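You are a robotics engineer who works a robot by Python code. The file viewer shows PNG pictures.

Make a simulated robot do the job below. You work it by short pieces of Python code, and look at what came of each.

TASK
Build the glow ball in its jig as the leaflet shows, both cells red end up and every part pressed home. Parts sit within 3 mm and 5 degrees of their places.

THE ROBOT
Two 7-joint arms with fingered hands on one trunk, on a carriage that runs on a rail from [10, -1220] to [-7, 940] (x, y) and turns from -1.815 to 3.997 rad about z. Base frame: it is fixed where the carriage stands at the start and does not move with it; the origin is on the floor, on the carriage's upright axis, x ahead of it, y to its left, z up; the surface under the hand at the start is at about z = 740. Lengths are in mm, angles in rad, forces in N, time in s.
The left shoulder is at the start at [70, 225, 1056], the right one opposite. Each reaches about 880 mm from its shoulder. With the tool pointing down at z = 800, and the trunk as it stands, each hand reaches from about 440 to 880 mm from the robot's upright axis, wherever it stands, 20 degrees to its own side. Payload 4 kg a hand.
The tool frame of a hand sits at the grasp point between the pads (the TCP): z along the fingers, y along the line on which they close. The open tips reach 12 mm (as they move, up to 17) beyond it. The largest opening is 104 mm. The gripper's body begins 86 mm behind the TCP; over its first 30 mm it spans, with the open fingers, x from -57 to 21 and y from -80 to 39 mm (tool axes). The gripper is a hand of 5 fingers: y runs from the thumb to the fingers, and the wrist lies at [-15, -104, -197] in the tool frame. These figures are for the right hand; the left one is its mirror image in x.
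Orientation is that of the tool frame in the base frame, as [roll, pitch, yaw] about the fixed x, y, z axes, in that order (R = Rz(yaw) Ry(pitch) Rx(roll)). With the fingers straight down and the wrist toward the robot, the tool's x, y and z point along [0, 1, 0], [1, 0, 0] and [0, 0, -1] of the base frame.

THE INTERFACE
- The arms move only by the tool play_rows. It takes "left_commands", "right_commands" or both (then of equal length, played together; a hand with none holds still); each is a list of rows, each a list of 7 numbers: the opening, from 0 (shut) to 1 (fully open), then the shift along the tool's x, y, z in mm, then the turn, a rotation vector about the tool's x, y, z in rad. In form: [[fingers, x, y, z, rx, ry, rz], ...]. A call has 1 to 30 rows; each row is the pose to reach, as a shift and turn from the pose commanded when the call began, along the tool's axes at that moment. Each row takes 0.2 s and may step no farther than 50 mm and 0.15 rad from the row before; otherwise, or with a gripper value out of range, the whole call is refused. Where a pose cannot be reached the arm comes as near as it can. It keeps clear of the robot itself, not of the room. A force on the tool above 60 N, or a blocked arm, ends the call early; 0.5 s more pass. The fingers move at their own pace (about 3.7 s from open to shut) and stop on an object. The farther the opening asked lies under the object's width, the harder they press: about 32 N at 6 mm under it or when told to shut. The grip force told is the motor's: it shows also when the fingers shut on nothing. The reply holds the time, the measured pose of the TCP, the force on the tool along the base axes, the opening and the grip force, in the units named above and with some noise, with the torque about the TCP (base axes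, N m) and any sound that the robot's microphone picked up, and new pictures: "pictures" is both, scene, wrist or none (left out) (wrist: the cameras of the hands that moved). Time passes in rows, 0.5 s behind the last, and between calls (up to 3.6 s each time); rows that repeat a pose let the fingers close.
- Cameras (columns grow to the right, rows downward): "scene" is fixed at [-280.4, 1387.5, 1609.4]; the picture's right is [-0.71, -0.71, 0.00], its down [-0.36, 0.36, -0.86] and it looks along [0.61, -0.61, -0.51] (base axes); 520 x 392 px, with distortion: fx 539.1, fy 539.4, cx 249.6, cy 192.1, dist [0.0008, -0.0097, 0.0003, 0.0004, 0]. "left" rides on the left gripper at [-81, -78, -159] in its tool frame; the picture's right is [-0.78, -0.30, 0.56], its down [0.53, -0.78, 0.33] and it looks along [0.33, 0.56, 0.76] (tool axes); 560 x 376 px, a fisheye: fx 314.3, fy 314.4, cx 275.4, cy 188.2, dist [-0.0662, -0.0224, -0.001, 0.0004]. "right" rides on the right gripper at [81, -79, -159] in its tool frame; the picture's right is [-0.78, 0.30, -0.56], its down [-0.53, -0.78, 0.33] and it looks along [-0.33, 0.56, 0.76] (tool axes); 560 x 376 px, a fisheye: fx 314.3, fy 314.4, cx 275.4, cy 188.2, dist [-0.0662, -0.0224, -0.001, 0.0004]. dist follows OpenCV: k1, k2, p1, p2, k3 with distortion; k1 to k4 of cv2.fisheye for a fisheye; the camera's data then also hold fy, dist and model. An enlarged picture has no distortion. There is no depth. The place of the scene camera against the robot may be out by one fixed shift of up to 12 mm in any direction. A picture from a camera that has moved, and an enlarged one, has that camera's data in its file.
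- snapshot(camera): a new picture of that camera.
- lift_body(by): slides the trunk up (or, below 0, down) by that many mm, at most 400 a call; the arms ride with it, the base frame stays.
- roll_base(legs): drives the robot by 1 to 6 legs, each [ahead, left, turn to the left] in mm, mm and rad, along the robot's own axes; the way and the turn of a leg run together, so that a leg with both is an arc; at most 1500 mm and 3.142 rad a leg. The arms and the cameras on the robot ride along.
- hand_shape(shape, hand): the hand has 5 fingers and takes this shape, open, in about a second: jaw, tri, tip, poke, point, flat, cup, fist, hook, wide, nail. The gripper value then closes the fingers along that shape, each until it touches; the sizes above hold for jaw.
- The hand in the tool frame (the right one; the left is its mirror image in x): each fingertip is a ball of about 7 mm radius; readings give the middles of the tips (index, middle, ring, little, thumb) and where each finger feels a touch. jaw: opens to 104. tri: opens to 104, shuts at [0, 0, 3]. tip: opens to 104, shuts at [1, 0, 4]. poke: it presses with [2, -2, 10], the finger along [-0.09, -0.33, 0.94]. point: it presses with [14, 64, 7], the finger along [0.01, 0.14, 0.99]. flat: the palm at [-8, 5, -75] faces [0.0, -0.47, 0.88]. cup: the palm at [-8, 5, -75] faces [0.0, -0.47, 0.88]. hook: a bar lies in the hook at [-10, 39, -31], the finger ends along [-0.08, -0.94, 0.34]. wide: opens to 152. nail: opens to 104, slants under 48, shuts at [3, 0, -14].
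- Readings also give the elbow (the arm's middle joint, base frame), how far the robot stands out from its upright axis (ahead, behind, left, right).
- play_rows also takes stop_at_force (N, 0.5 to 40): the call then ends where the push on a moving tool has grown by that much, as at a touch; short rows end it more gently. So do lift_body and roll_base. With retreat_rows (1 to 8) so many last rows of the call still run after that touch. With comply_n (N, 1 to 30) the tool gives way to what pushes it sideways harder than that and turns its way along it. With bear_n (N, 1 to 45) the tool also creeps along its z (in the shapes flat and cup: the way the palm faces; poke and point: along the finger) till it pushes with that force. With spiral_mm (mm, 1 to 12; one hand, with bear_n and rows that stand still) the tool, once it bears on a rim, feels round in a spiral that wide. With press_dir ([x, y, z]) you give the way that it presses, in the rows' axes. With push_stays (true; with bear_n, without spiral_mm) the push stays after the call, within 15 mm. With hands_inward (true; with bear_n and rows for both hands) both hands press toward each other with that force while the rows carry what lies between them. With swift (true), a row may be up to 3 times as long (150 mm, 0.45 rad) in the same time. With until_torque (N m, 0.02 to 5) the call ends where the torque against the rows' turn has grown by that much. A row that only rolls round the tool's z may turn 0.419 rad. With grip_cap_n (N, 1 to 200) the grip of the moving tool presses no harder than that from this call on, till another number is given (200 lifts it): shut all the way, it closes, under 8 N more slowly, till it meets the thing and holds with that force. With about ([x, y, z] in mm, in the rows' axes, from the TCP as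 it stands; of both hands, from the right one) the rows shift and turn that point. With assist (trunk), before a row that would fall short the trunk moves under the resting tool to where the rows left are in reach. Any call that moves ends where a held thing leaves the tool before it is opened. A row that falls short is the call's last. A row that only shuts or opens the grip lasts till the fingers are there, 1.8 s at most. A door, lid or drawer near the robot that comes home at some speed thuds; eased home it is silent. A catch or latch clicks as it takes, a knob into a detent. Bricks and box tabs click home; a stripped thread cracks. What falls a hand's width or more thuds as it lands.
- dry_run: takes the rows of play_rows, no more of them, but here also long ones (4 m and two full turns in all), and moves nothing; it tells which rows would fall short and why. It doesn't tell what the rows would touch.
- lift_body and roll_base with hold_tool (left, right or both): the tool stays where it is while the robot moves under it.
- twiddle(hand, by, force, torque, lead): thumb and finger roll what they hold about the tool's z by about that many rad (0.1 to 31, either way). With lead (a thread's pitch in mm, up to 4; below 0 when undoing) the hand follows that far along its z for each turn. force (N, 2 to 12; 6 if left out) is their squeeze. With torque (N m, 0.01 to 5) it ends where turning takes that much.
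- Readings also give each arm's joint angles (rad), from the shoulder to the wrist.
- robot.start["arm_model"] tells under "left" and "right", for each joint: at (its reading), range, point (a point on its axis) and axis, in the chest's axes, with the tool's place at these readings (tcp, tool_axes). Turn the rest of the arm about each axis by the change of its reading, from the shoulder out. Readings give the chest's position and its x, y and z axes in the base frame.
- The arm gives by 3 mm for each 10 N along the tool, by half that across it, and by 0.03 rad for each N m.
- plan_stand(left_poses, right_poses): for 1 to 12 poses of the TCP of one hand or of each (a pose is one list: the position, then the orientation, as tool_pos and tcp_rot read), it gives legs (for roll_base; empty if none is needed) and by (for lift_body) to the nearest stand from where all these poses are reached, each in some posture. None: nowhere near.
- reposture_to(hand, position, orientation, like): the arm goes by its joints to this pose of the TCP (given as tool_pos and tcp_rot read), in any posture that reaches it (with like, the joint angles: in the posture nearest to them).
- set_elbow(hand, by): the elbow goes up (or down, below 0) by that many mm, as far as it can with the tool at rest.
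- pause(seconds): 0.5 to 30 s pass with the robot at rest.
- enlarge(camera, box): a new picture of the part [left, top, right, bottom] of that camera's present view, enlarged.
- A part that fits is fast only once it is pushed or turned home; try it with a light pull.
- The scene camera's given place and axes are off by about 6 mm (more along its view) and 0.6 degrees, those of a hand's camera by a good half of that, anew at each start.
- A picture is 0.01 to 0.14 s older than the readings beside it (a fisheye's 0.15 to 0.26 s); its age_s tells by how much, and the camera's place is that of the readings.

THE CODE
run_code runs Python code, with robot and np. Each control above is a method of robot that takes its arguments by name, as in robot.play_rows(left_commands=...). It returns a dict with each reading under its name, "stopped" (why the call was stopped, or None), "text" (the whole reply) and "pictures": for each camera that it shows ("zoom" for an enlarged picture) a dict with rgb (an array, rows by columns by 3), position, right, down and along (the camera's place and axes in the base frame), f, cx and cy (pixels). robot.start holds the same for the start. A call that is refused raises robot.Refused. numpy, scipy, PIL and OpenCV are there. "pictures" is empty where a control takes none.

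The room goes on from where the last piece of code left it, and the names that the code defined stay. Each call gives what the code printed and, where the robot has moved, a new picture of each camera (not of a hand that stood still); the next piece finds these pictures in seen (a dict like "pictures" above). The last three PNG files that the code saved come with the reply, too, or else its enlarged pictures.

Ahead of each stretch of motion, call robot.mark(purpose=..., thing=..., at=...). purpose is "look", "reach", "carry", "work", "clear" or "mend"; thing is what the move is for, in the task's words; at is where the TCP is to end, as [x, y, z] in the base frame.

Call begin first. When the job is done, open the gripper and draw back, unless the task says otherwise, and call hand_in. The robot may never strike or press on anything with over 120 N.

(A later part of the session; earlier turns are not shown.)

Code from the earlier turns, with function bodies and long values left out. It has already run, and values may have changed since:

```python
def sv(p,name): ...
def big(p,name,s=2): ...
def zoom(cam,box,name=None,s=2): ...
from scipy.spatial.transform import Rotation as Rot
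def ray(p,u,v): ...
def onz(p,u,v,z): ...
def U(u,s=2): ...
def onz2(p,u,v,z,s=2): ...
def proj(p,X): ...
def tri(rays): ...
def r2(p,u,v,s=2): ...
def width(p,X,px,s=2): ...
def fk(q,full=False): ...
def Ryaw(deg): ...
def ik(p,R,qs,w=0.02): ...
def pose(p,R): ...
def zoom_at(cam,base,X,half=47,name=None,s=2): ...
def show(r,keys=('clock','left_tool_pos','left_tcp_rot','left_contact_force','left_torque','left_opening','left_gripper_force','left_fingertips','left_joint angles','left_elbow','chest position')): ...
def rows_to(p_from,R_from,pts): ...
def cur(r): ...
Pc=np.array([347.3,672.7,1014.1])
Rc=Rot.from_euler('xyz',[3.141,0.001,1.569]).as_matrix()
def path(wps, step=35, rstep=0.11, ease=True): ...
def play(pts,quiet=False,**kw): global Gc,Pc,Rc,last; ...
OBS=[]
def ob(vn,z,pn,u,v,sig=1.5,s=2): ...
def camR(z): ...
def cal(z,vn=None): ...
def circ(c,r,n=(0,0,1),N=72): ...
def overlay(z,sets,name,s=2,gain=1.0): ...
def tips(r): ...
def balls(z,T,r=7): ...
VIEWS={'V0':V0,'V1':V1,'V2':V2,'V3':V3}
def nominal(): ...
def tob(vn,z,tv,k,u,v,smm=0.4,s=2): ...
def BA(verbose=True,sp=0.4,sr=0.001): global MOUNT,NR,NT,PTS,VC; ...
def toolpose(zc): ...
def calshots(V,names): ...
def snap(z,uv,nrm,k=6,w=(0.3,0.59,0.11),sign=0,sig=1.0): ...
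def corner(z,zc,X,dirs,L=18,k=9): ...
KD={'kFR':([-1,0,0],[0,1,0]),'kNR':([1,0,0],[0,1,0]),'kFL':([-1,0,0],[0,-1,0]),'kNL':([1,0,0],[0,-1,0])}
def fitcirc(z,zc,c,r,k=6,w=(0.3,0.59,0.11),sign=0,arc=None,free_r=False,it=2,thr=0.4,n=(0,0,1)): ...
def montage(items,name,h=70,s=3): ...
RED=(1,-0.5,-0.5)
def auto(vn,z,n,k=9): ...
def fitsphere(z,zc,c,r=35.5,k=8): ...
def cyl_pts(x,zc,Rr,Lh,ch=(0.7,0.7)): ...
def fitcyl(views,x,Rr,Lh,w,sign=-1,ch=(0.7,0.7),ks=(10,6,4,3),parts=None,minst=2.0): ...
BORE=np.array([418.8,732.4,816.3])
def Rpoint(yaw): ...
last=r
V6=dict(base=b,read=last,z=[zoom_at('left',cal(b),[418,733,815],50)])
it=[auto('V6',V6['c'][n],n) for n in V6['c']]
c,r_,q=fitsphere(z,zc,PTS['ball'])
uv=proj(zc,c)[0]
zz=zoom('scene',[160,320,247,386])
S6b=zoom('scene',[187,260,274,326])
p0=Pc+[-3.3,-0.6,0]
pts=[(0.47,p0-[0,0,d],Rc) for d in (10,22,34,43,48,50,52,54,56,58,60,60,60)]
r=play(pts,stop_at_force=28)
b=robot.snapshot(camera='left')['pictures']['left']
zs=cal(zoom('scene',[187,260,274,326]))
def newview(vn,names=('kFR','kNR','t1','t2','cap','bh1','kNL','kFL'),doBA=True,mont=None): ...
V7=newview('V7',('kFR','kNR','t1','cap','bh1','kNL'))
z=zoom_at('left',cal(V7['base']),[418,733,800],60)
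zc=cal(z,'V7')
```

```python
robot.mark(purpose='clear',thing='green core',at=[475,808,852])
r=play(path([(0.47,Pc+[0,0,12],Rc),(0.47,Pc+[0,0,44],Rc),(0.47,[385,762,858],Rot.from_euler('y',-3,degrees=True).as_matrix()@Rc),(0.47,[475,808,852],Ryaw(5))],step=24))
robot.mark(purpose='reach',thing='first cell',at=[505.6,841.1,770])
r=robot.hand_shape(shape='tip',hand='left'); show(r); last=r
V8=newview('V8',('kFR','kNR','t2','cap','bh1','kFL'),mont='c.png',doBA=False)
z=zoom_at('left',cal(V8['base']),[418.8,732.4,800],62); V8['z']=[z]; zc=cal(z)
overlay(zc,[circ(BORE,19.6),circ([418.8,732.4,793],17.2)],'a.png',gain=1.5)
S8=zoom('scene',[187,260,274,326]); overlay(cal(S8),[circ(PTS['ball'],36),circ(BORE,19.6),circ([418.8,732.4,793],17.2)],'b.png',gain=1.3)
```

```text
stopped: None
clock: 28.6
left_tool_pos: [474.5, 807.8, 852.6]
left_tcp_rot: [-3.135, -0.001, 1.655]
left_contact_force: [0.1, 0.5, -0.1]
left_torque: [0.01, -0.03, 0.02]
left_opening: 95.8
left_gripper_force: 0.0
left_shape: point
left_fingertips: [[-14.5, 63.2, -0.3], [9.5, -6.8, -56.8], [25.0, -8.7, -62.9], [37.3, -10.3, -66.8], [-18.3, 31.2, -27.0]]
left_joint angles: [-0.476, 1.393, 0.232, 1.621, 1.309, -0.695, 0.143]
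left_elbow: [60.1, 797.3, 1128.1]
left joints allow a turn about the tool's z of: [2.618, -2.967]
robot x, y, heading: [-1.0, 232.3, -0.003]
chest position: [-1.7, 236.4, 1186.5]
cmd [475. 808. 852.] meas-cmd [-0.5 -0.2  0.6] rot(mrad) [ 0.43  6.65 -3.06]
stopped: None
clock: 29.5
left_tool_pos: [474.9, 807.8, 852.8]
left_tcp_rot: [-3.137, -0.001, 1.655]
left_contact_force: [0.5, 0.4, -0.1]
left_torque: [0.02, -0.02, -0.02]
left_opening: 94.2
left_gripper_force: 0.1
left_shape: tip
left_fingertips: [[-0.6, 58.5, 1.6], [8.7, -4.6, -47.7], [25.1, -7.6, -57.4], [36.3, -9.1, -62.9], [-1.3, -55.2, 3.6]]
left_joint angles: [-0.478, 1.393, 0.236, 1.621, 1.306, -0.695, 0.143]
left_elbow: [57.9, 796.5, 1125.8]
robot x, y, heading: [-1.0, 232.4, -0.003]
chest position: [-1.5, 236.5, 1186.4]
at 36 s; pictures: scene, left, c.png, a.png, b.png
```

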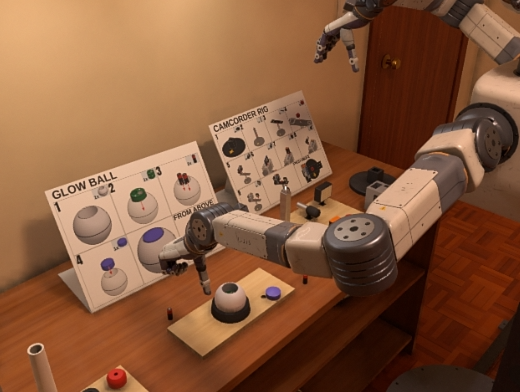

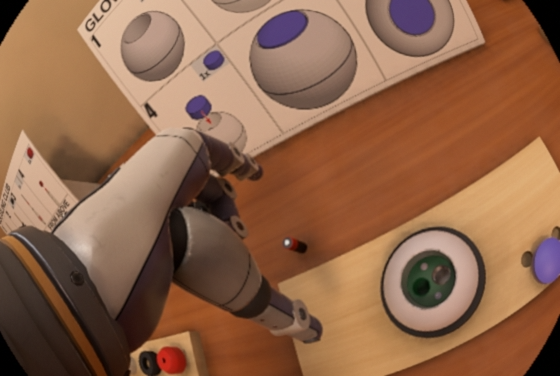

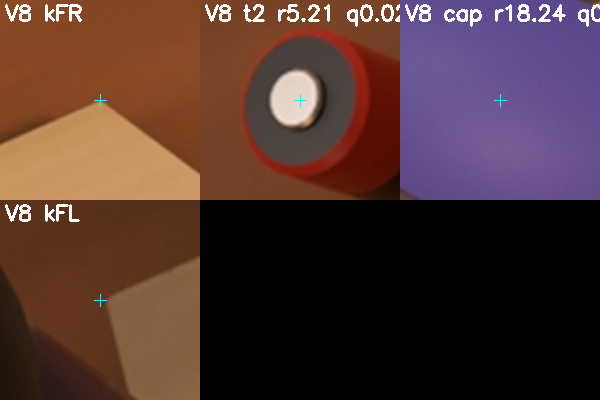

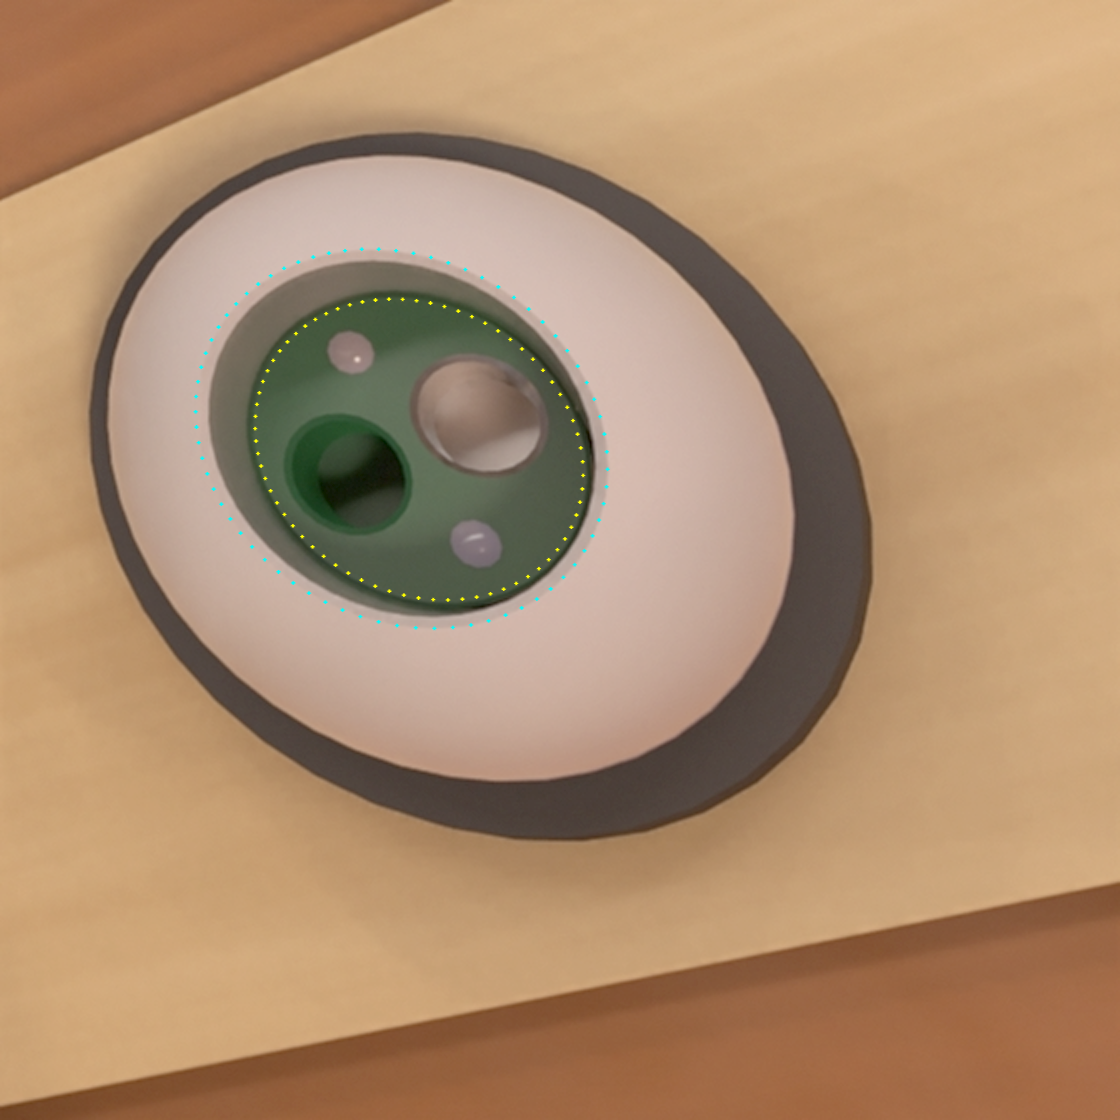

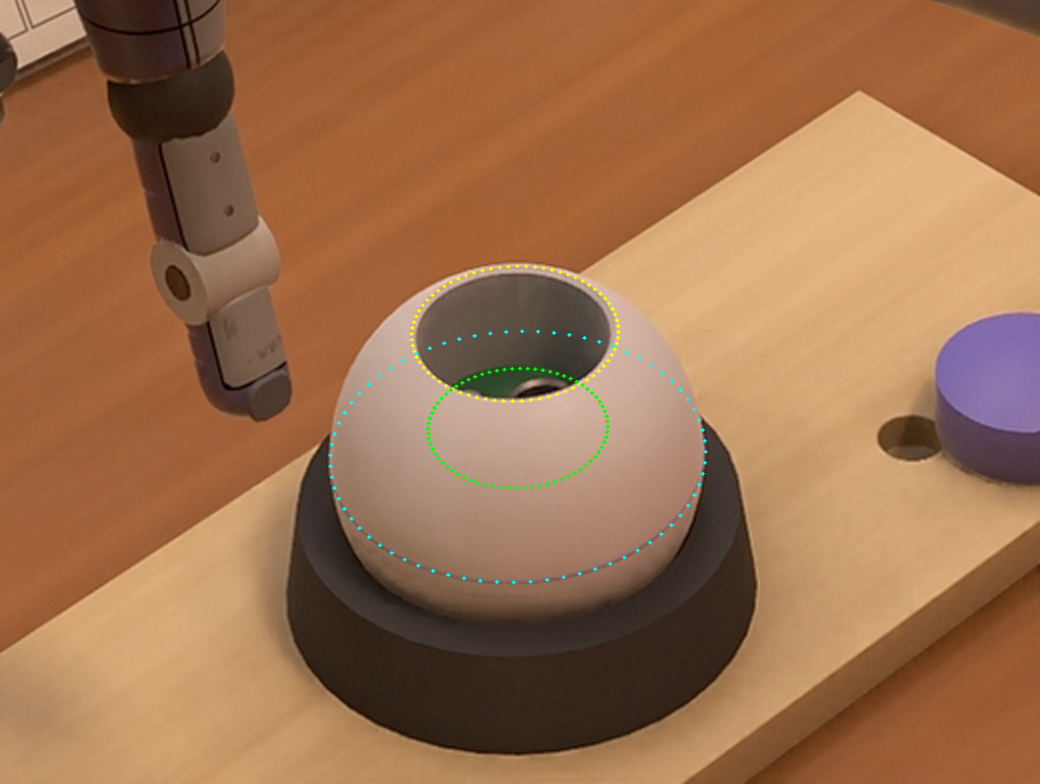

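```python
zz=V8['c']['kFL']; uv=corner(zz,cal(zz),PTS['kFL'],KD['kFL'],L=7); ob('V8',zz,'kFL',uv[0],uv[1],0.7,1)
z=V8['z'][0]; c,r_,q=fitsphere(z,cal(z),PTS['ball']); uv2=proj(cal(z),c)[0]; ob('V8',z,'ball2',uv2[0],uv2[1],0.6,1); print(c,r_,q)
c,r_,q=fitsphere(S8,cal(S8),PTS['ball']); uv2=proj(cal(S8),c)[0]; ob('S',S8,'ball2',uv2[0],uv2[1],0.5,1); print(c,r_,q); PTS['ball2']=c
zl_=zoom_at('left',cal(V8['base']),PTS['lfR']); uvl=proj(cal(zl_),PTS['lfR'])[0]
print([z_['position'] for z_ in [V8['base'],zl_,z]+list(V8['c'].values())])
montage([(zz,uv,'kFL'),(zl_,uvl,'lf')],'c.png')
BA()
zh=zoom_at('left',cal(V8['base']),[418.8,732.4,798],34); zc=cal(zh,'V8')
out=[]
for n,c0,w in (('G',[418.3,740.6,792.8],(0,1,0)),('S',[419.3,724.4,792.8],RED)):
    c,r_,q=fitcirc(zh,zc,c0,7.1,5,w=w if n=='S' else (1,0,0),free_r=True,it=3); print(n,c,r_,q); out.append(circ(c,r_))
c,r_,q=fitcirc(zh,zc,BORE-[0,0,1.2],18.5,5,sign=1,free_r=True); print('bore',c,r_,q); out.append(circ(c,r_))
overlay(zc,out,'a.png',gain=1.6)
```

```text
[418.64 732.3  786.54] 35.909682520729426 0.023014273562328214
[419.08 732.6  786.54] 35.889719954650026 0.049739393147618216
[array([ 403.8,  719.5, 1011.3]), array([ 403.8,  719.5, 1011.3]), array([ 403.8,  719.5, 1011.3]), array([ 403.8,  719.5, 1011.3]), array([ 403.8,  719.5, 1011.3]), array([ 403.8,  719.5, 1011.3]), array([ 403.8,  719.5, 1011.3])]
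mount [ 0.31  2.51 -2.8  -0.39  8.83  0.37] sd [0.35 0.35 0.49 1.4  1.25 1.75]
S [  2.62 -16.32  -1.72  -3.62 -11.32  -8.41]
V0 [ 0.21  0.97 -0.55 -1.43 -0.27 -0.9 ]
V1 [ 0.24 -1.82 -0.   -1.95 -0.77 -0.08]
V2 [-0.03  0.08  0.31 -0.26 -0.34  0.79]
V3 [-0.36 -0.37  0.26 -0.49  0.52 -0.37]
V4 [-0.1   0.72 -0.52  0.41 -0.01  0.31]
V5 [-0.12  0.11  0.66 -0.09 -0.44 -0.56]
V6 [ 0.32  0.   -1.49 -0.64 -0.25  0.82]
V7 [ 0.06 -0.52  0.07  0.39  0.22 -0.89]
V8 [ 0.17  0.13  0.1   0.15 -0.32  0.06]
ball [418.82 732.47 786.68] [0.28 0.29 0.47]
ball2 [419.   732.52 786.7 ] [0.29 0.32 0.52]
bh1 [394.8  607.71 752.56] [0.34 0.35 0.44]
c1 [365.09 528.25 770.57] [0.5  0.46 0.64]
c2 [505.39 841.41 770.91] [0.51 0.44 0.59]
cap [380.26 629.6  767.31] [0.32 0.34 0.47]
hG [460.27 644.   782.45] [0.32 0.33 0.48]
hS [476.47 645.8  782.72] [0.33 0.34 0.49]
kFL [477.42 872.32 752.56] [0.45 0.43 0.45]
kFR [479.69 573.62 752.52] [0.4  0.38 0.44]
kNL [358.08 871.53 752.58] [0.42 0.48 0.44]
kNR [360.33 572.67 752.56] [0.4  0.41 0.44]
ledL [466.97 656.8  782.71] [0.31 0.33 0.49]
ledR [469.77 633.06 782.81] [0.33 0.34 0.48]
lfR [613.81 551.22 751.74] [0.65 0.55 0.63]
rim [418.57 732.57 816.6 ] [0.32 0.33 0.51]
t1 [365.08 528.24 769.82] [0.47 0.46 0.46]
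t2 [505.58 841.25 769.81] [0.43 0.39 0.46]
rms 0.5181262502985429 [('V1', 'cap', array([-2.7, -0.7])), ('S', 'V3', array([-2.3, -1.9]))]
G [418.32 740.75 792.8 ] 7.03204151608212 0.014271609092411541
S [419.88 724.41 792.8 ] 7.052713484474628 0.014676764699807165
bore [419.1  732.57 815.1 ] 18.5067002663433 0.009449520810537848
at 39 s; pictures: c.png, a.png
```

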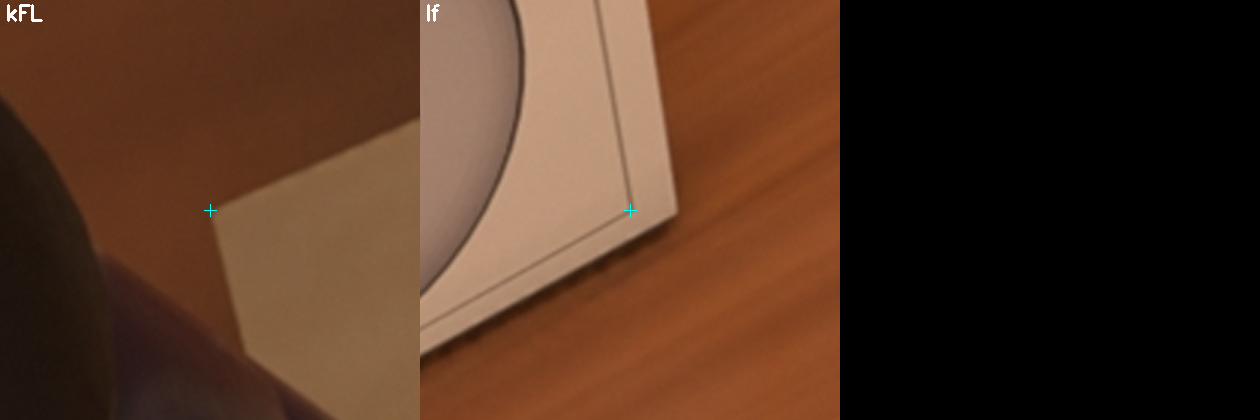

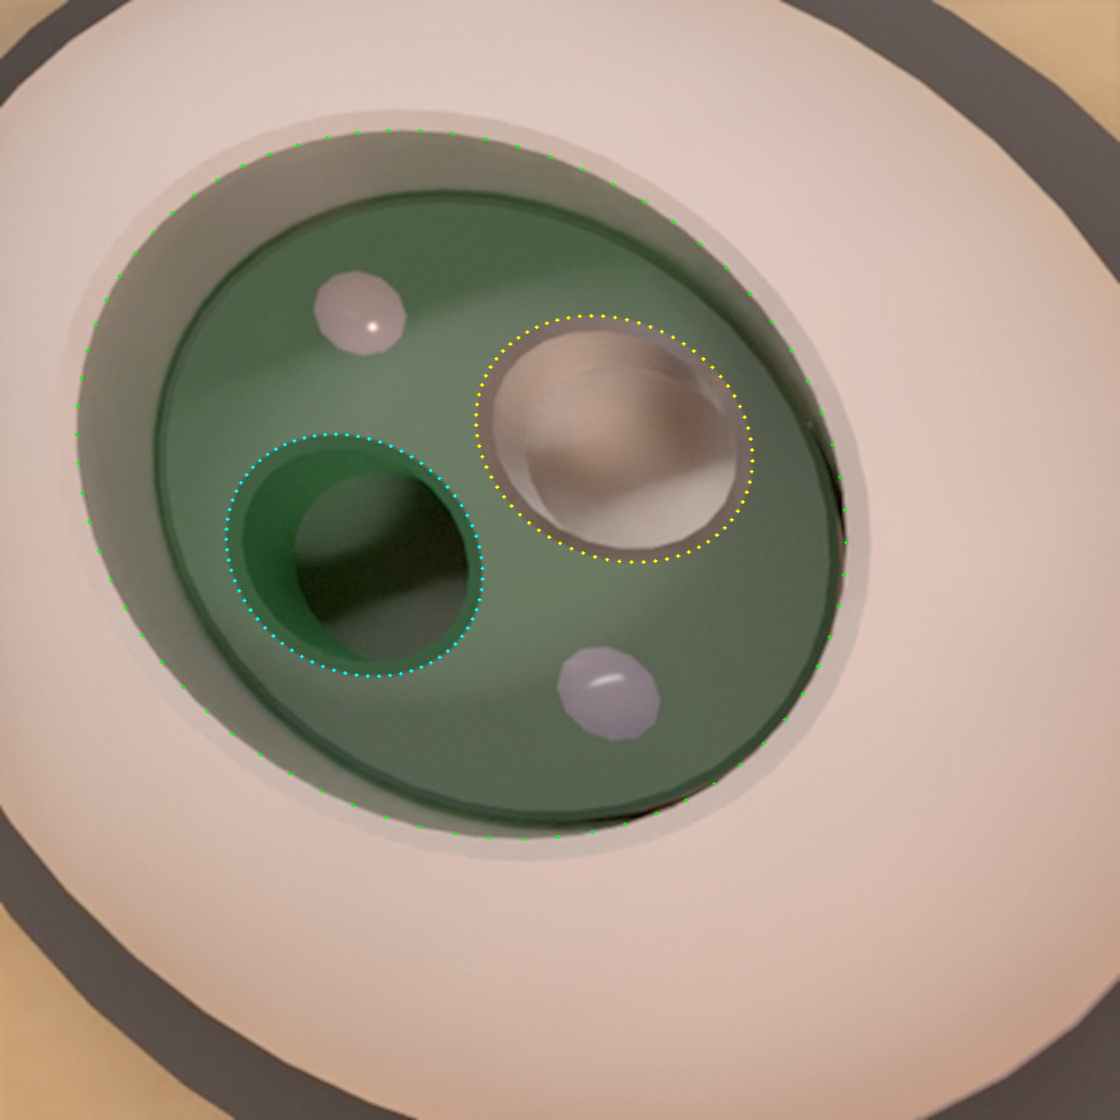

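```python
HG=np.array([418.3,740.72,793.]); HS=np.array([419.86,724.42,793.]); BORE=np.array([419.08,732.57,816.5])
r=play(path([(0.24,[502,837,812],Ryaw(10)),(0.24,[506.0,841.3,787],Ryaw(11))],step=9))
V9=newview('V9',('t2','kFL','kNL'),mont='c.png',doBA=False)
z=zoom_at('left',cal(V9['base']),[505.6,841.2,775],47); V9['z']=[z]; zc=cal(z); T=tips(last)[[0,4]]; print(T,T.mean(0))
cell=[circ(PTS['t2'],5.15,N=36),circ(PTS['t2']-[0,0,28.5],6,N=36)]
overlay(zc,balls(zc,T)+cell,'a.png',gain=1.5)
S9=zoom('scene',[127,270,214,336]); overlay(cal(S9),balls(cal(S9),T)+cell,'b.png',gain=1.3)
```

```text
stopped: None
clock: 43.9
left_tool_pos: [504.7, 841.4, 788.8]
left_tcp_rot: [-3.14, 0.001, 1.761]
left_contact_force: [0.4, -0.6, 0.0]
left_torque: [-0.05, -0.01, 0.0]
left_opening: 25.2
left_gripper_force: 0.0
left_shape: tip
left_fingertips: [[-0.2, 19.1, 4.4], [8.5, -4.3, -47.0], [25.4, -7.1, -54.7], [35.8, -7.9, -61.8], [-0.3, -21.2, 2.7]]
left_joint angles: [0.04, 1.196, -0.183, 1.36, 1.176, -0.723, 0.086]
left_elbow: [95.7, 776.9, 1061.8]
left joints allow a turn about the tool's z of: [1.222, -2.618]
robot x, y, heading: [-1.0, 232.4, -0.003]
chest position: [-1.7, 237.1, 1185.2]
cmd [506.  841.3 787. ] meas-cmd [-1.3  0.1  1.8] rot(mrad) [-1.28  1.37 -1.78]
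[[523.49 844.81 784.37]
 [483.94 837.09 786.13]] [503.71 840.95 785.25]
at 44 s; pictures: scene, left, c.png, a.png, b.png
```

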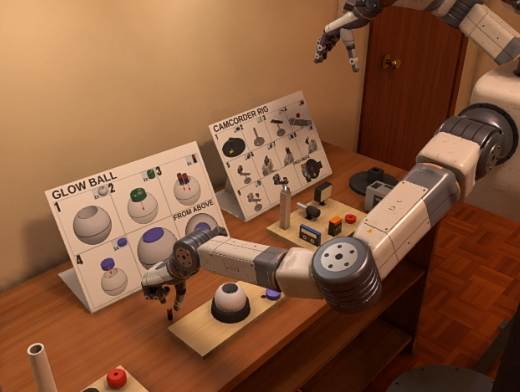

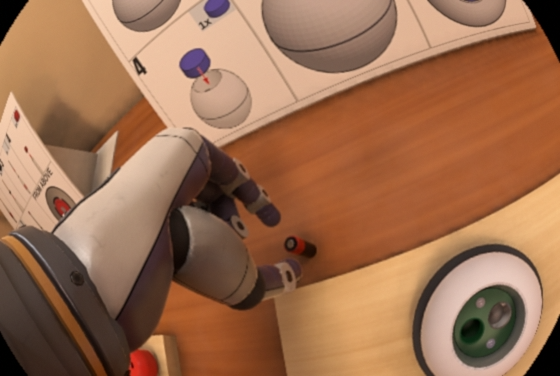

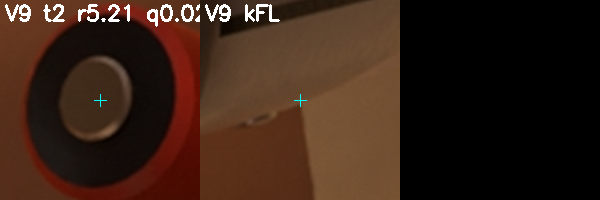

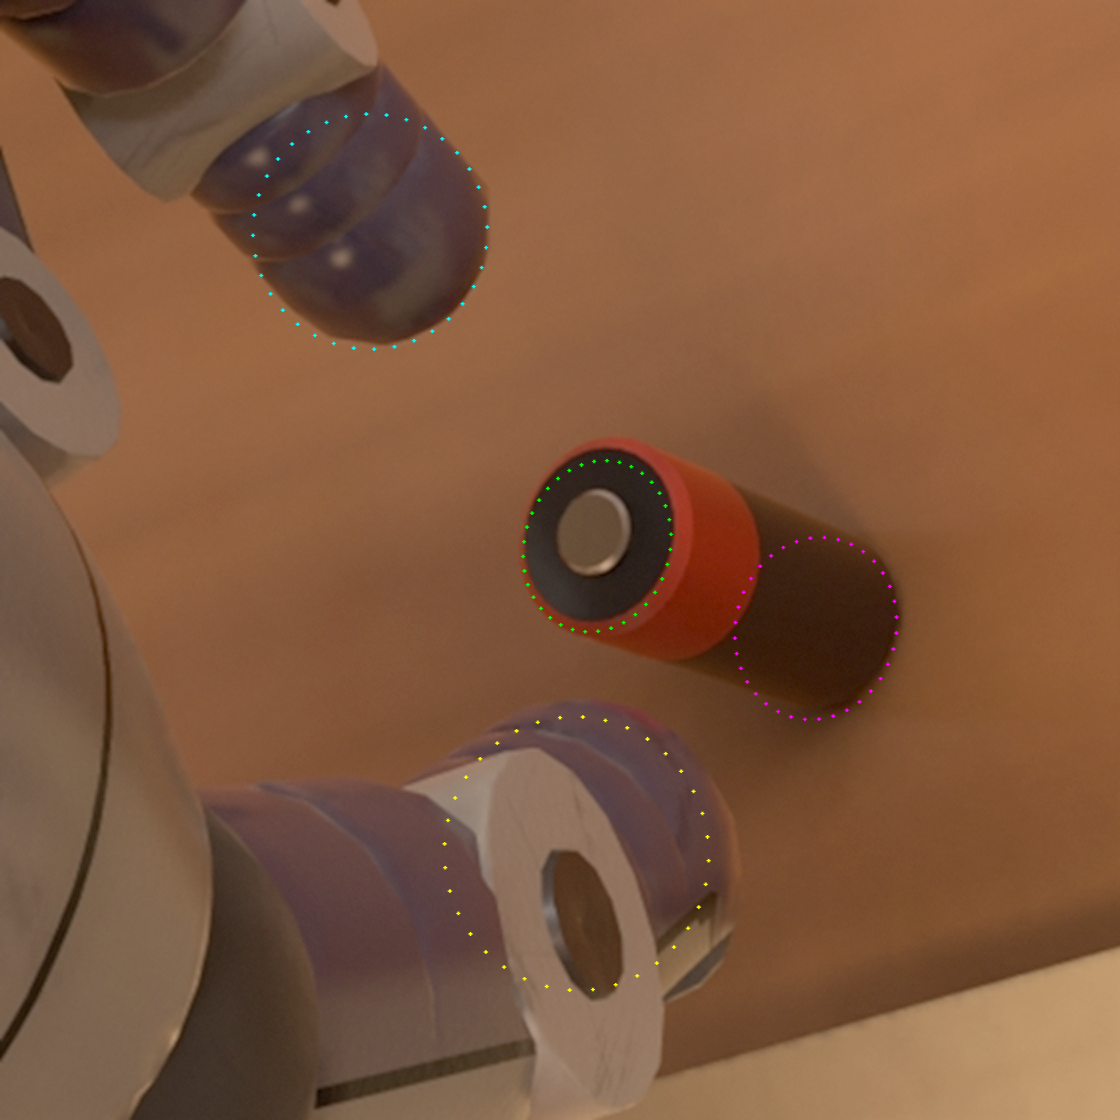

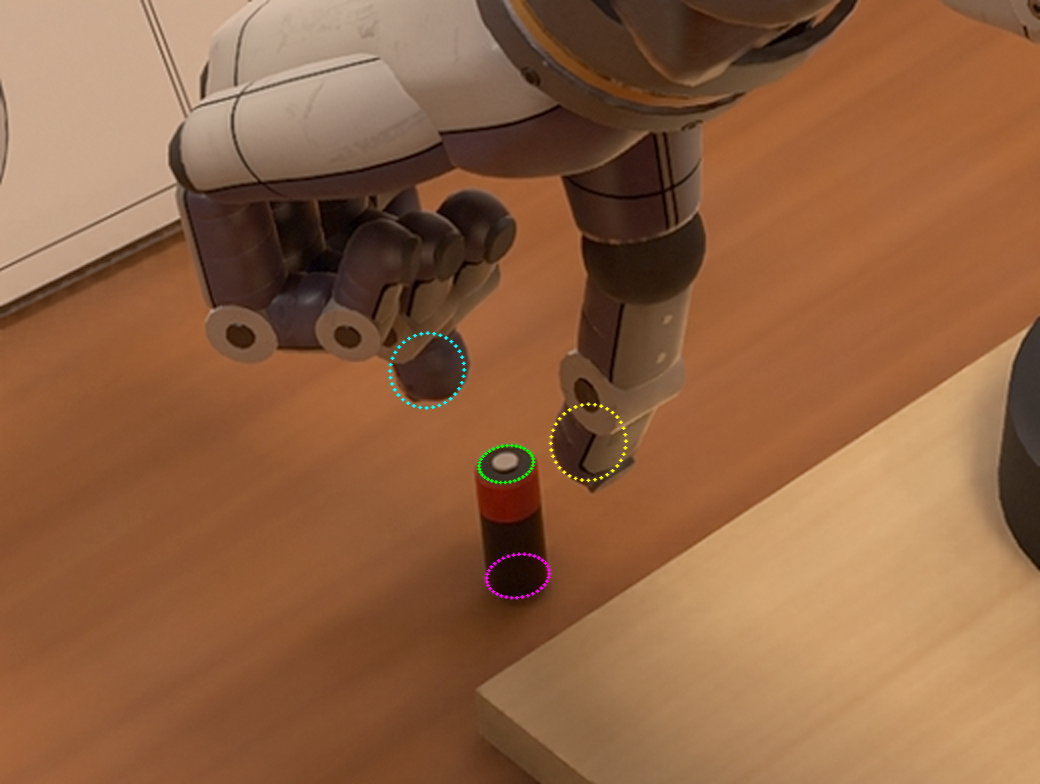

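```python
OBS[:]=[o for o in OBS if not(o[0]=='V9' and o[1]=='kFL')]
ob('V8',zl_,'lfR',uvl[0]+0.5,uvl[1]+0.3,0.7,1)
PTS['G']=HG.copy(); PTS['Sv']=HS.copy(); PTS['bore']=BORE-[0,0,1.3]
def holes(vn,zh,which=('G','Sv','bore'),arcs={}):
    zc=cal(zh,vn if vn in VC else None); out=[]
    for n,r0,w,sg in (('G',7.04,(1,0,0),0),('Sv',7.04,RED,-1),('bore',18.5,(.3,.59,.11),1)):
        if n not in which: continue
        c,r_,q=fitcirc(zh,zc,PTS[n],r0,6,w=w,sign=sg,free_r=n not in arcs,it=3,arc=arcs.get(n)); print(vn,n,c,round(r_,2),round(q,3)); uv=proj(zc,c)[0]; ob(vn,zh,n,uv[0],uv[1],0.6,1); out.append(circ(c,r_))
    return zc,out
holes('V8',zh)
zh9=zoom_at('left',cal(V9['base']),[418.8,732.4,800],42); zc,out=holes('V9',zh9); overlay(zc,out,'a.png',gain=1.6)
holes('V6',V6['z'][0],('bore',),{'bore':[(150,20)]})
holes('S',S8,('bore',),{'bore':[(-120,40)]})
FLAT=[['t1','t2'],['G','Sv']]
BA()
pt,Rt=toolpose(cal(V9['base'],'V9')); print(pt,Pc, Rt.T@(PTS['t2']-pt))
z=cal(V9['z'][0],'V9'); print('cell r',fitcirc(z,z,PTS['t2']-[0,0,0.9],6,4,w=RED,sign=-1,free_r=True,arc=[(-50,140)]))
T=pt+np.array(last['left_fingertips'])[[0,4]]@Rt.T
overlay(z,balls(z,T[:1],6.8)+balls(z,T[1:],8.3)+[circ(PTS['t2']-[0,0,h],6,N=36) for h in (0.9,28.5)],'b.png',gain=1.6)
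```

```text
V8 G [418.3  740.73 793.  ] 7.03 0.014
V8 Sv [419.87 724.4  793.  ] 7.05 0.013
V8 bore [419.09 732.56 815.2 ] 18.5 0.01
V9 G [418.87 740.6  793.  ] 6.94 0.058
V9 Sv [420.17 724.24 793.  ] 6.95 0.064
V9 bore [419.64 732.5  815.2 ] 18.5 0.02
V6 bore [419.15 732.64 815.2 ] 18.5 0.013
S bore [419.44 732.2  815.2 ] 18.5 0.021
mount [ 0.26  2.63 -2.89  0.14  9.04  1.27] sd [0.33 0.33 0.45 1.27 1.12 1.52]
S [  2.95 -14.8   -1.86  -3.9  -11.66  -9.75]
V0 [ 0.08  0.86 -0.57 -1.42  0.02 -0.92]
V1 [ 0.22 -1.81  0.03 -1.98 -0.76 -0.14]
V2 [-0.04  0.08  0.33 -0.27 -0.33  0.71]
V3 [-0.32 -0.45  0.21 -0.58  0.44 -0.4 ]
V4 [-0.06  0.65 -0.59  0.35 -0.08  0.29]
V5 [-0.09  0.11  0.62 -0.12 -0.4  -0.64]
V6 [ 0.39  0.03 -1.5  -0.48 -0.24  0.75]
V7 [ 0.1  -0.46  0.02  0.46  0.19 -0.95]
V8 [ 0.32  0.13  0.06 -0.   -0.51 -0.15]
V9 [-0.31  0.02  0.15  0.21  0.27  0.5 ]
G [418.33 740.73 793.76] [0.26 0.29 0.75]
Sv [419.83 724.44 793.77] [0.26 0.28 0.75]
ball [418.92 732.52 786.58] [0.27 0.28 0.46]
ball2 [419.08 732.58 786.58] [0.28 0.3  0.5 ]
bh1 [394.71 607.73 752.45] [0.33 0.35 0.43]
bore [419.13 732.61 815.38] [0.26 0.28 0.44]
c1 [364.91 528.26 770.45] [0.47 0.45 0.63]
c2 [505.64 841.42 770.81] [0.47 0.4  0.58]
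cap [380.2  629.64 767.2 ] [0.31 0.33 0.45]
hG [460.26 643.95 782.37] [0.31 0.32 0.47]
hS [476.47 645.74 782.63] [0.32 0.33 0.48]
kFL [477.7  872.39 752.45] [0.39 0.39 0.43]
kFR [479.61 573.53 752.42] [0.38 0.37 0.43]
kNL [358.29 871.78 752.47] [0.36 0.43 0.43]
kNR [360.2  572.71 752.45] [0.38 0.4  0.43]
ledL [466.98 656.76 782.62] [0.3  0.32 0.48]
ledR [469.75 633.   782.72] [0.32 0.33 0.47]
lfR [613.78 550.97 751.64] [0.59 0.5  0.59]
rim [418.67 732.63 816.48] [0.31 0.32 0.5 ]
t1 [364.9  528.25 769.7 ] [0.44 0.44 0.45]
t2 [505.86 841.27 769.69] [0.36 0.35 0.45]
rms 0.5017189674087956 [('V1', 'cap', array([-2.7, -0.7])), ('S', 'V3', array([-2.3, -1.9]))]
[504.1  840.94 789.35] [506.  841.3 787. ] [ 0.06  1.85 19.66]
cell r (array([506.07, 841.5 , 768.79]), np.float64(6.035342210516517), 0.022387801746997837)
at 44 s; pictures: a.png, b.png
```

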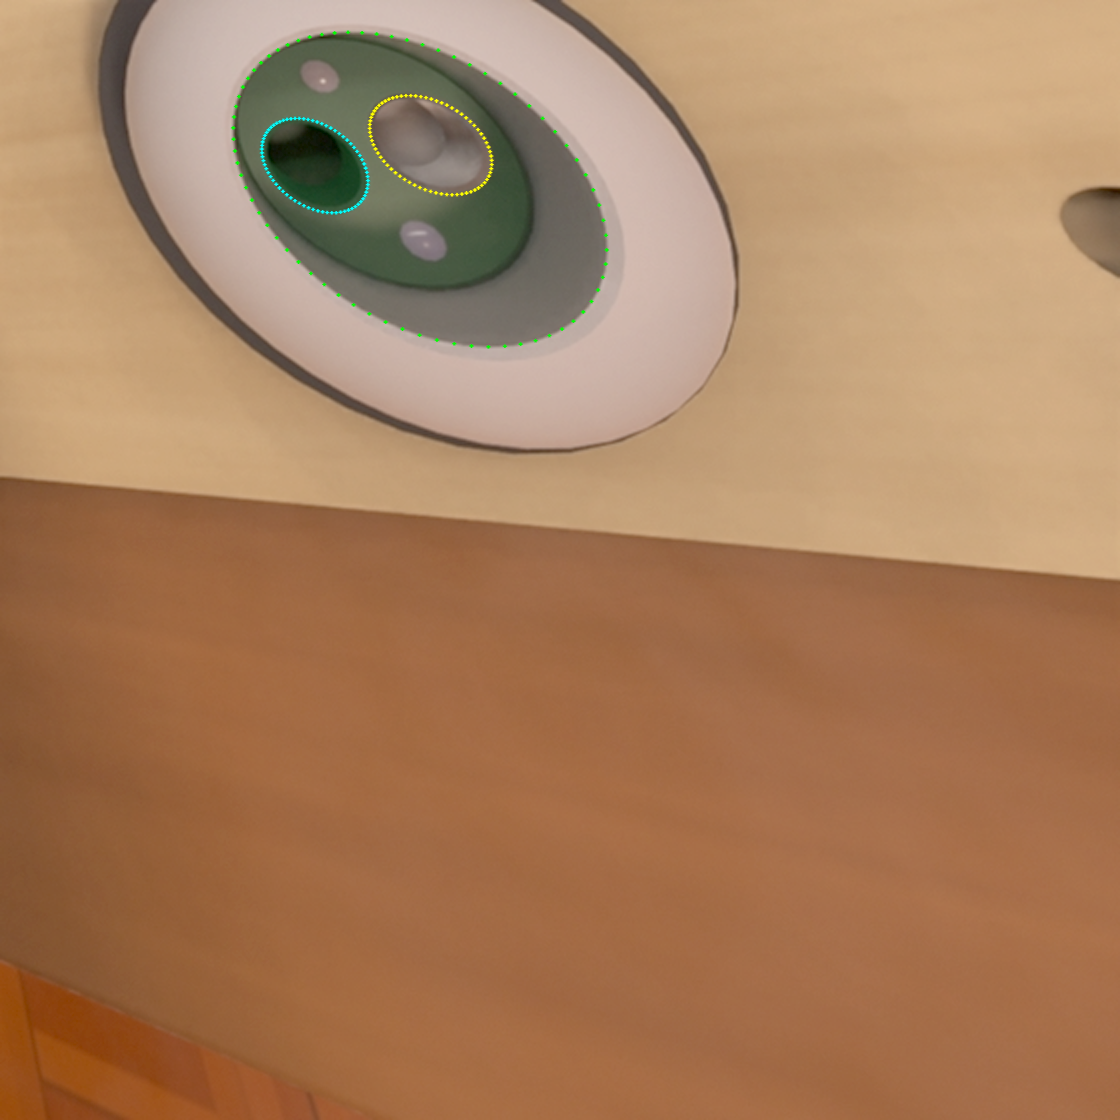

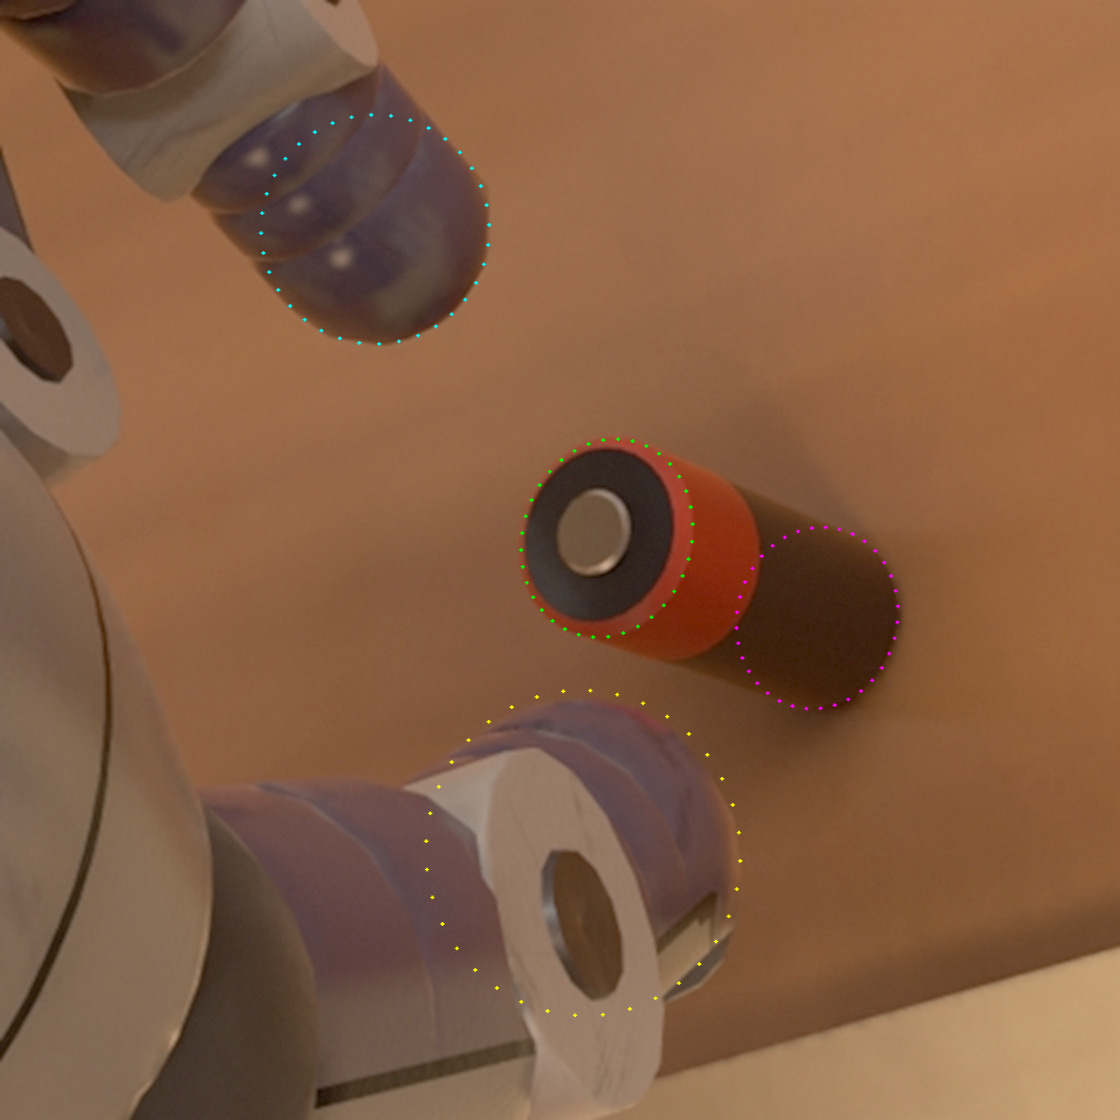

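```python
pg=Pc+Rc@[0.25,2.15,19.7]
r=play([(0.24,pg+[0,0,h],Rc) for h in (14,7)]+[(0.18,pg+[0,0,h],Rc) for h in (2,0)])
def toolcam(z):
    z=dict(z); tm=NT+NR@MOUNT[:3]; Rm=NR@Rot.from_rotvec(MOUNT[3:]/1000).as_matrix(); z['position']=tm; z['right'],z['down'],z['along']=Rm.T; return z
GB=[245,200,339,294]
z=zoom('left',GB); zt=toolcam(z); pt,Rt=toolpose(cal(z)); c0=Rt.T@(PTS['t2']-pt); print(pt,c0)
c,r_,q=fitcirc(z,zt,c0,5.15,12,w=RED,sign=1,free_r=True,it=4); print(c,r_,q)
T=np.array(last['left_fingertips'])[[0,4]]
overlay(zt,balls(zt,T[:1],6.8)+balls(zt,T[1:],8.1)+[circ(c+[0,0,h],6,N=36) for h in (0.9,28.5)],'a.png',gain=1.6); Zpre=z
S10=zoom('scene',[127,270,214,336]); zs=cal(S10); Tw=pt+T@Rt.T; overlay(zs,balls(zs,Tw[:1],6.8)+balls(zs,Tw[1:],8.1),'b.png',gain=1.5)
```

```text
stopped: None
clock: 45.1
left_tool_pos: [506.5, 842.7, 769.4]
left_tcp_rot: [-3.14, 0.001, 1.761]
left_contact_force: [-0.9, 0.1, 0.0]
left_torque: [-0.02, -0.02, 0.01]
left_opening: 16.1
left_gripper_force: 0.1
left_shape: tip
left_fingertips: [[-1.1, 14.0, 3.4], [8.5, -4.3, -47.0], [25.4, -7.1, -54.7], [35.8, -7.9, -61.8], [0.0, -16.1, 2.9]]
left_joint angles: [0.072, 1.148, -0.209, 1.309, 1.161, -0.705, 0.049]
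left_elbow: [96.4, 770.5, 1046.5]
left joints allow a turn about the tool's z of: [1.222, -2.443]
robot x, y, heading: [-1.0, 232.4, -0.003]
chest position: [-1.7, 237.2, 1185.2]
cmd [508.06 841.96 767.3 ] meas-cmd [-1.56  0.74  2.1 ] rot(mrad) [-1.28  1.37 -1.78]
[507.16 840.81 770.31] [ 0.7  -1.18  0.62]
[ 0.98 -0.8   0.62] 5.2647371962362985 0.016848452884935305
at 45 s; pictures: scene, left, a.png, b.png
```

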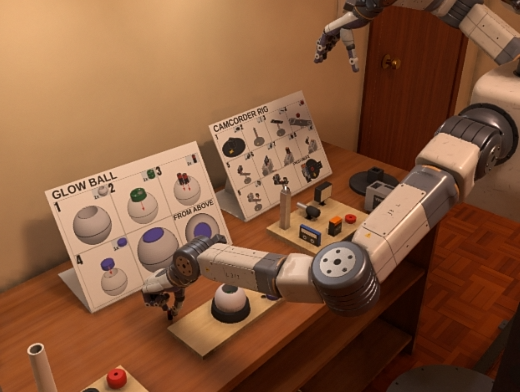

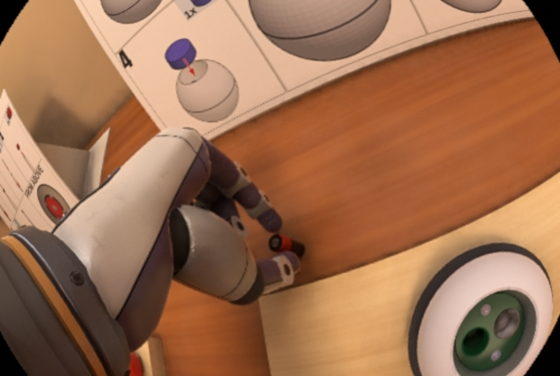

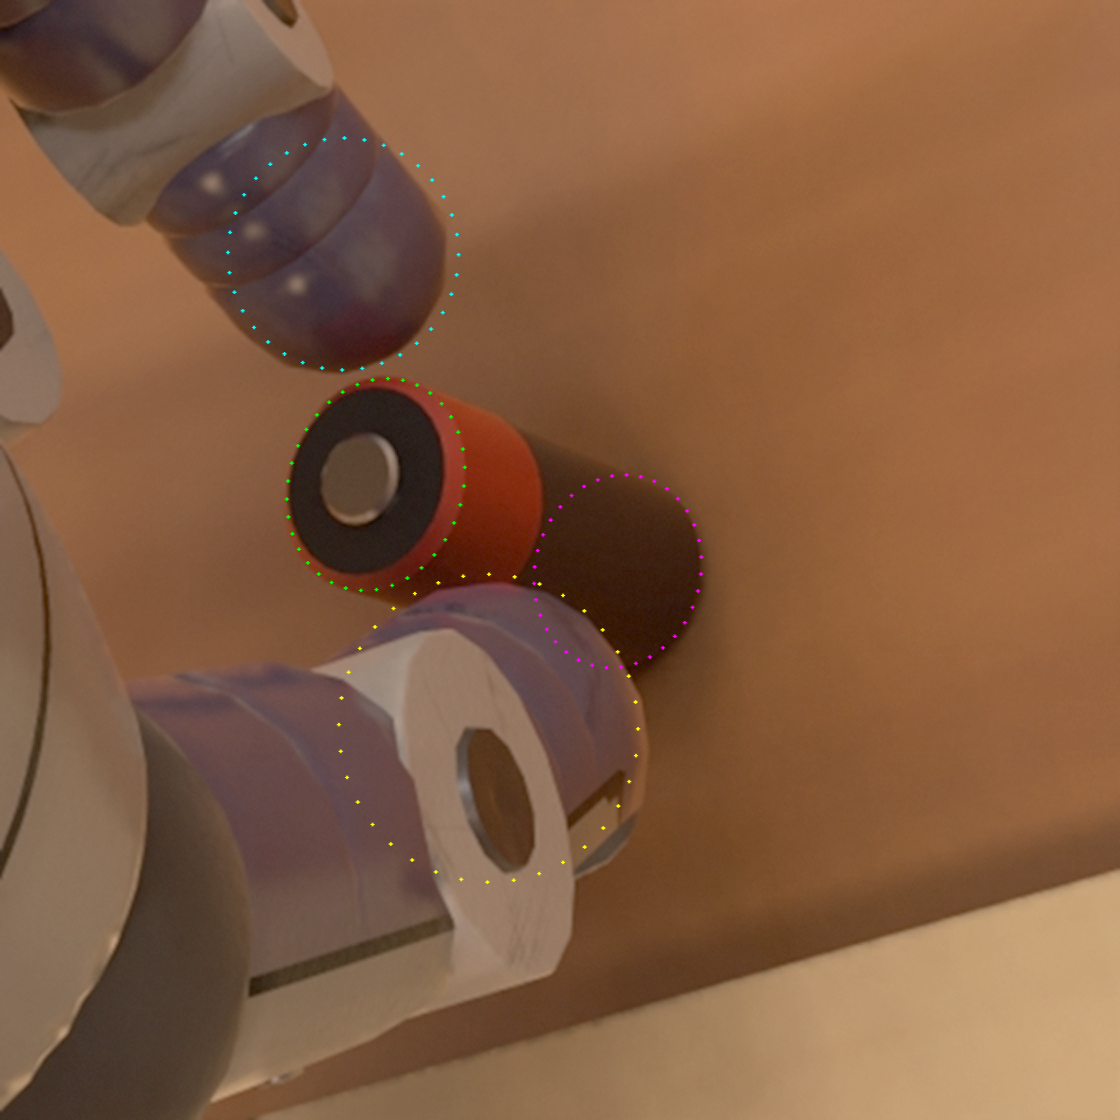

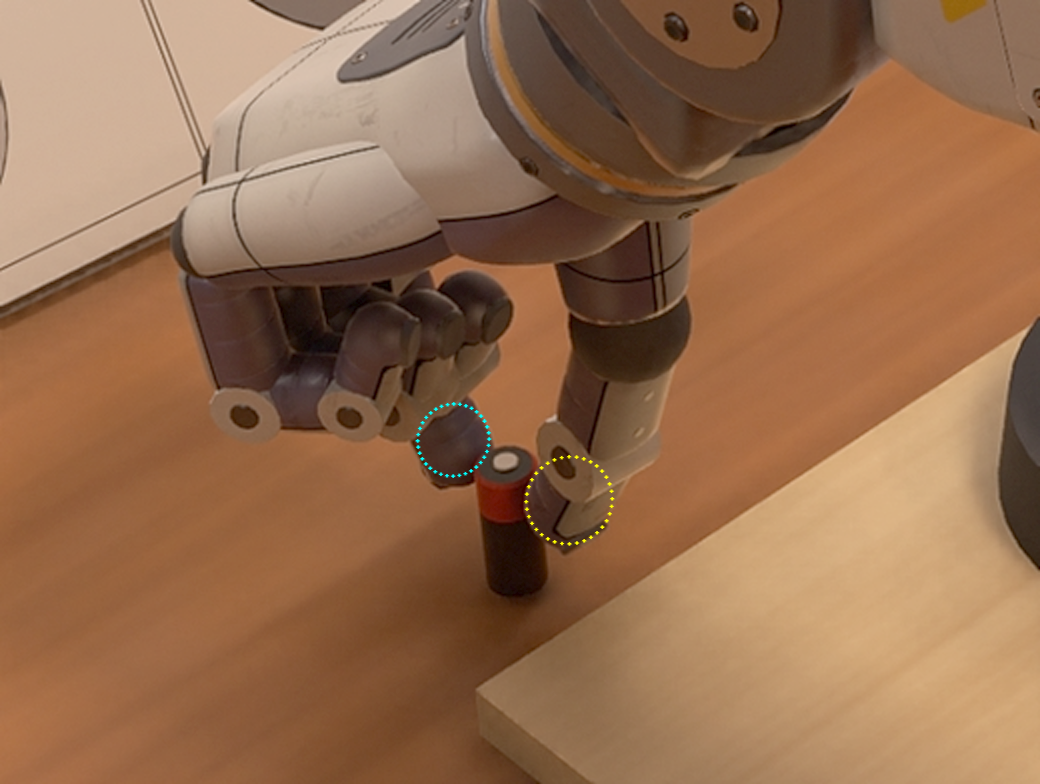

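```python
pg=Pc+Rc@[0.8,-0.6,0.0]
r=play([(0.18,pg,Rc),(0.0,pg,Rc)],grip_cap_n=4)
z=zoom('left',GB); zt=toolcam(z); pt,Rt=toolpose(cal(z)); print(pt)
c,r_,q=fitcirc(z,zt,[0,-0.5,-0.2],5.2,12,w=RED,sign=1,free_r=True,it=4); print(c,r_,q)
T=np.array(last['left_fingertips'])[[0,4]]
overlay(zt,balls(zt,T[:1],6.8)+balls(zt,T[1:],7.8)+[circ(c+[0,0,h],6,N=36) for h in (0.9,28.5)],'a.png',gain=1.6); Zg=z
S11=zoom('scene',[127,270,214,336]); zs=cal(S11); overlay(zs,[circ(PTS['t2']-[0,0,h],6,N=24) for h in (0.9,28.5)],'b.png',gain=1.5)
```

```text
stopped: None
clock: 46.4
left_tool_pos: [506.2, 843.2, 769.6]
left_tcp_rot: [-3.14, 0.001, 1.761]
left_contact_force: [0.3, -0.5, -0.1]
left_torque: [0.0, 0.0, -0.04]
left_opening: 4.8
left_gripper_force: 4.3
left_shape: tip
left_fingertips: [[-1.4, 9.8, 4.0], [8.5, -3.4, -49.8], [25.1, -6.8, -59.4], [36.2, -8.1, -66.4], [-0.2, -13.1, 3.0]]
left_touch: [[-0.6, 5.2, 5.3], -, -, -, [-0.1, -7.3, 3.3]]
left_joint angles: [0.07, 1.15, -0.208, 1.309, 1.161, -0.705, 0.047]
left_elbow: [96.6, 771.8, 1043.6]
left joints allow a turn about the tool's z of: [1.222, -2.443]
robot x, y, heading: [-1.0, 232.4, -0.003]
chest position: [-1.6, 237.1, 1185.2]
cmd [507.32 842.63 767.3 ] meas-cmd [-1.12  0.57  2.3 ] rot(mrad) [-1.28  1.37 -1.78]
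[506.82 841.27 770.43]
[ 0.37 -1.46 -0.2 ] 5.260623492472207 0.02442306120067972
at 46 s; pictures: scene, left, a.png, b.png
```

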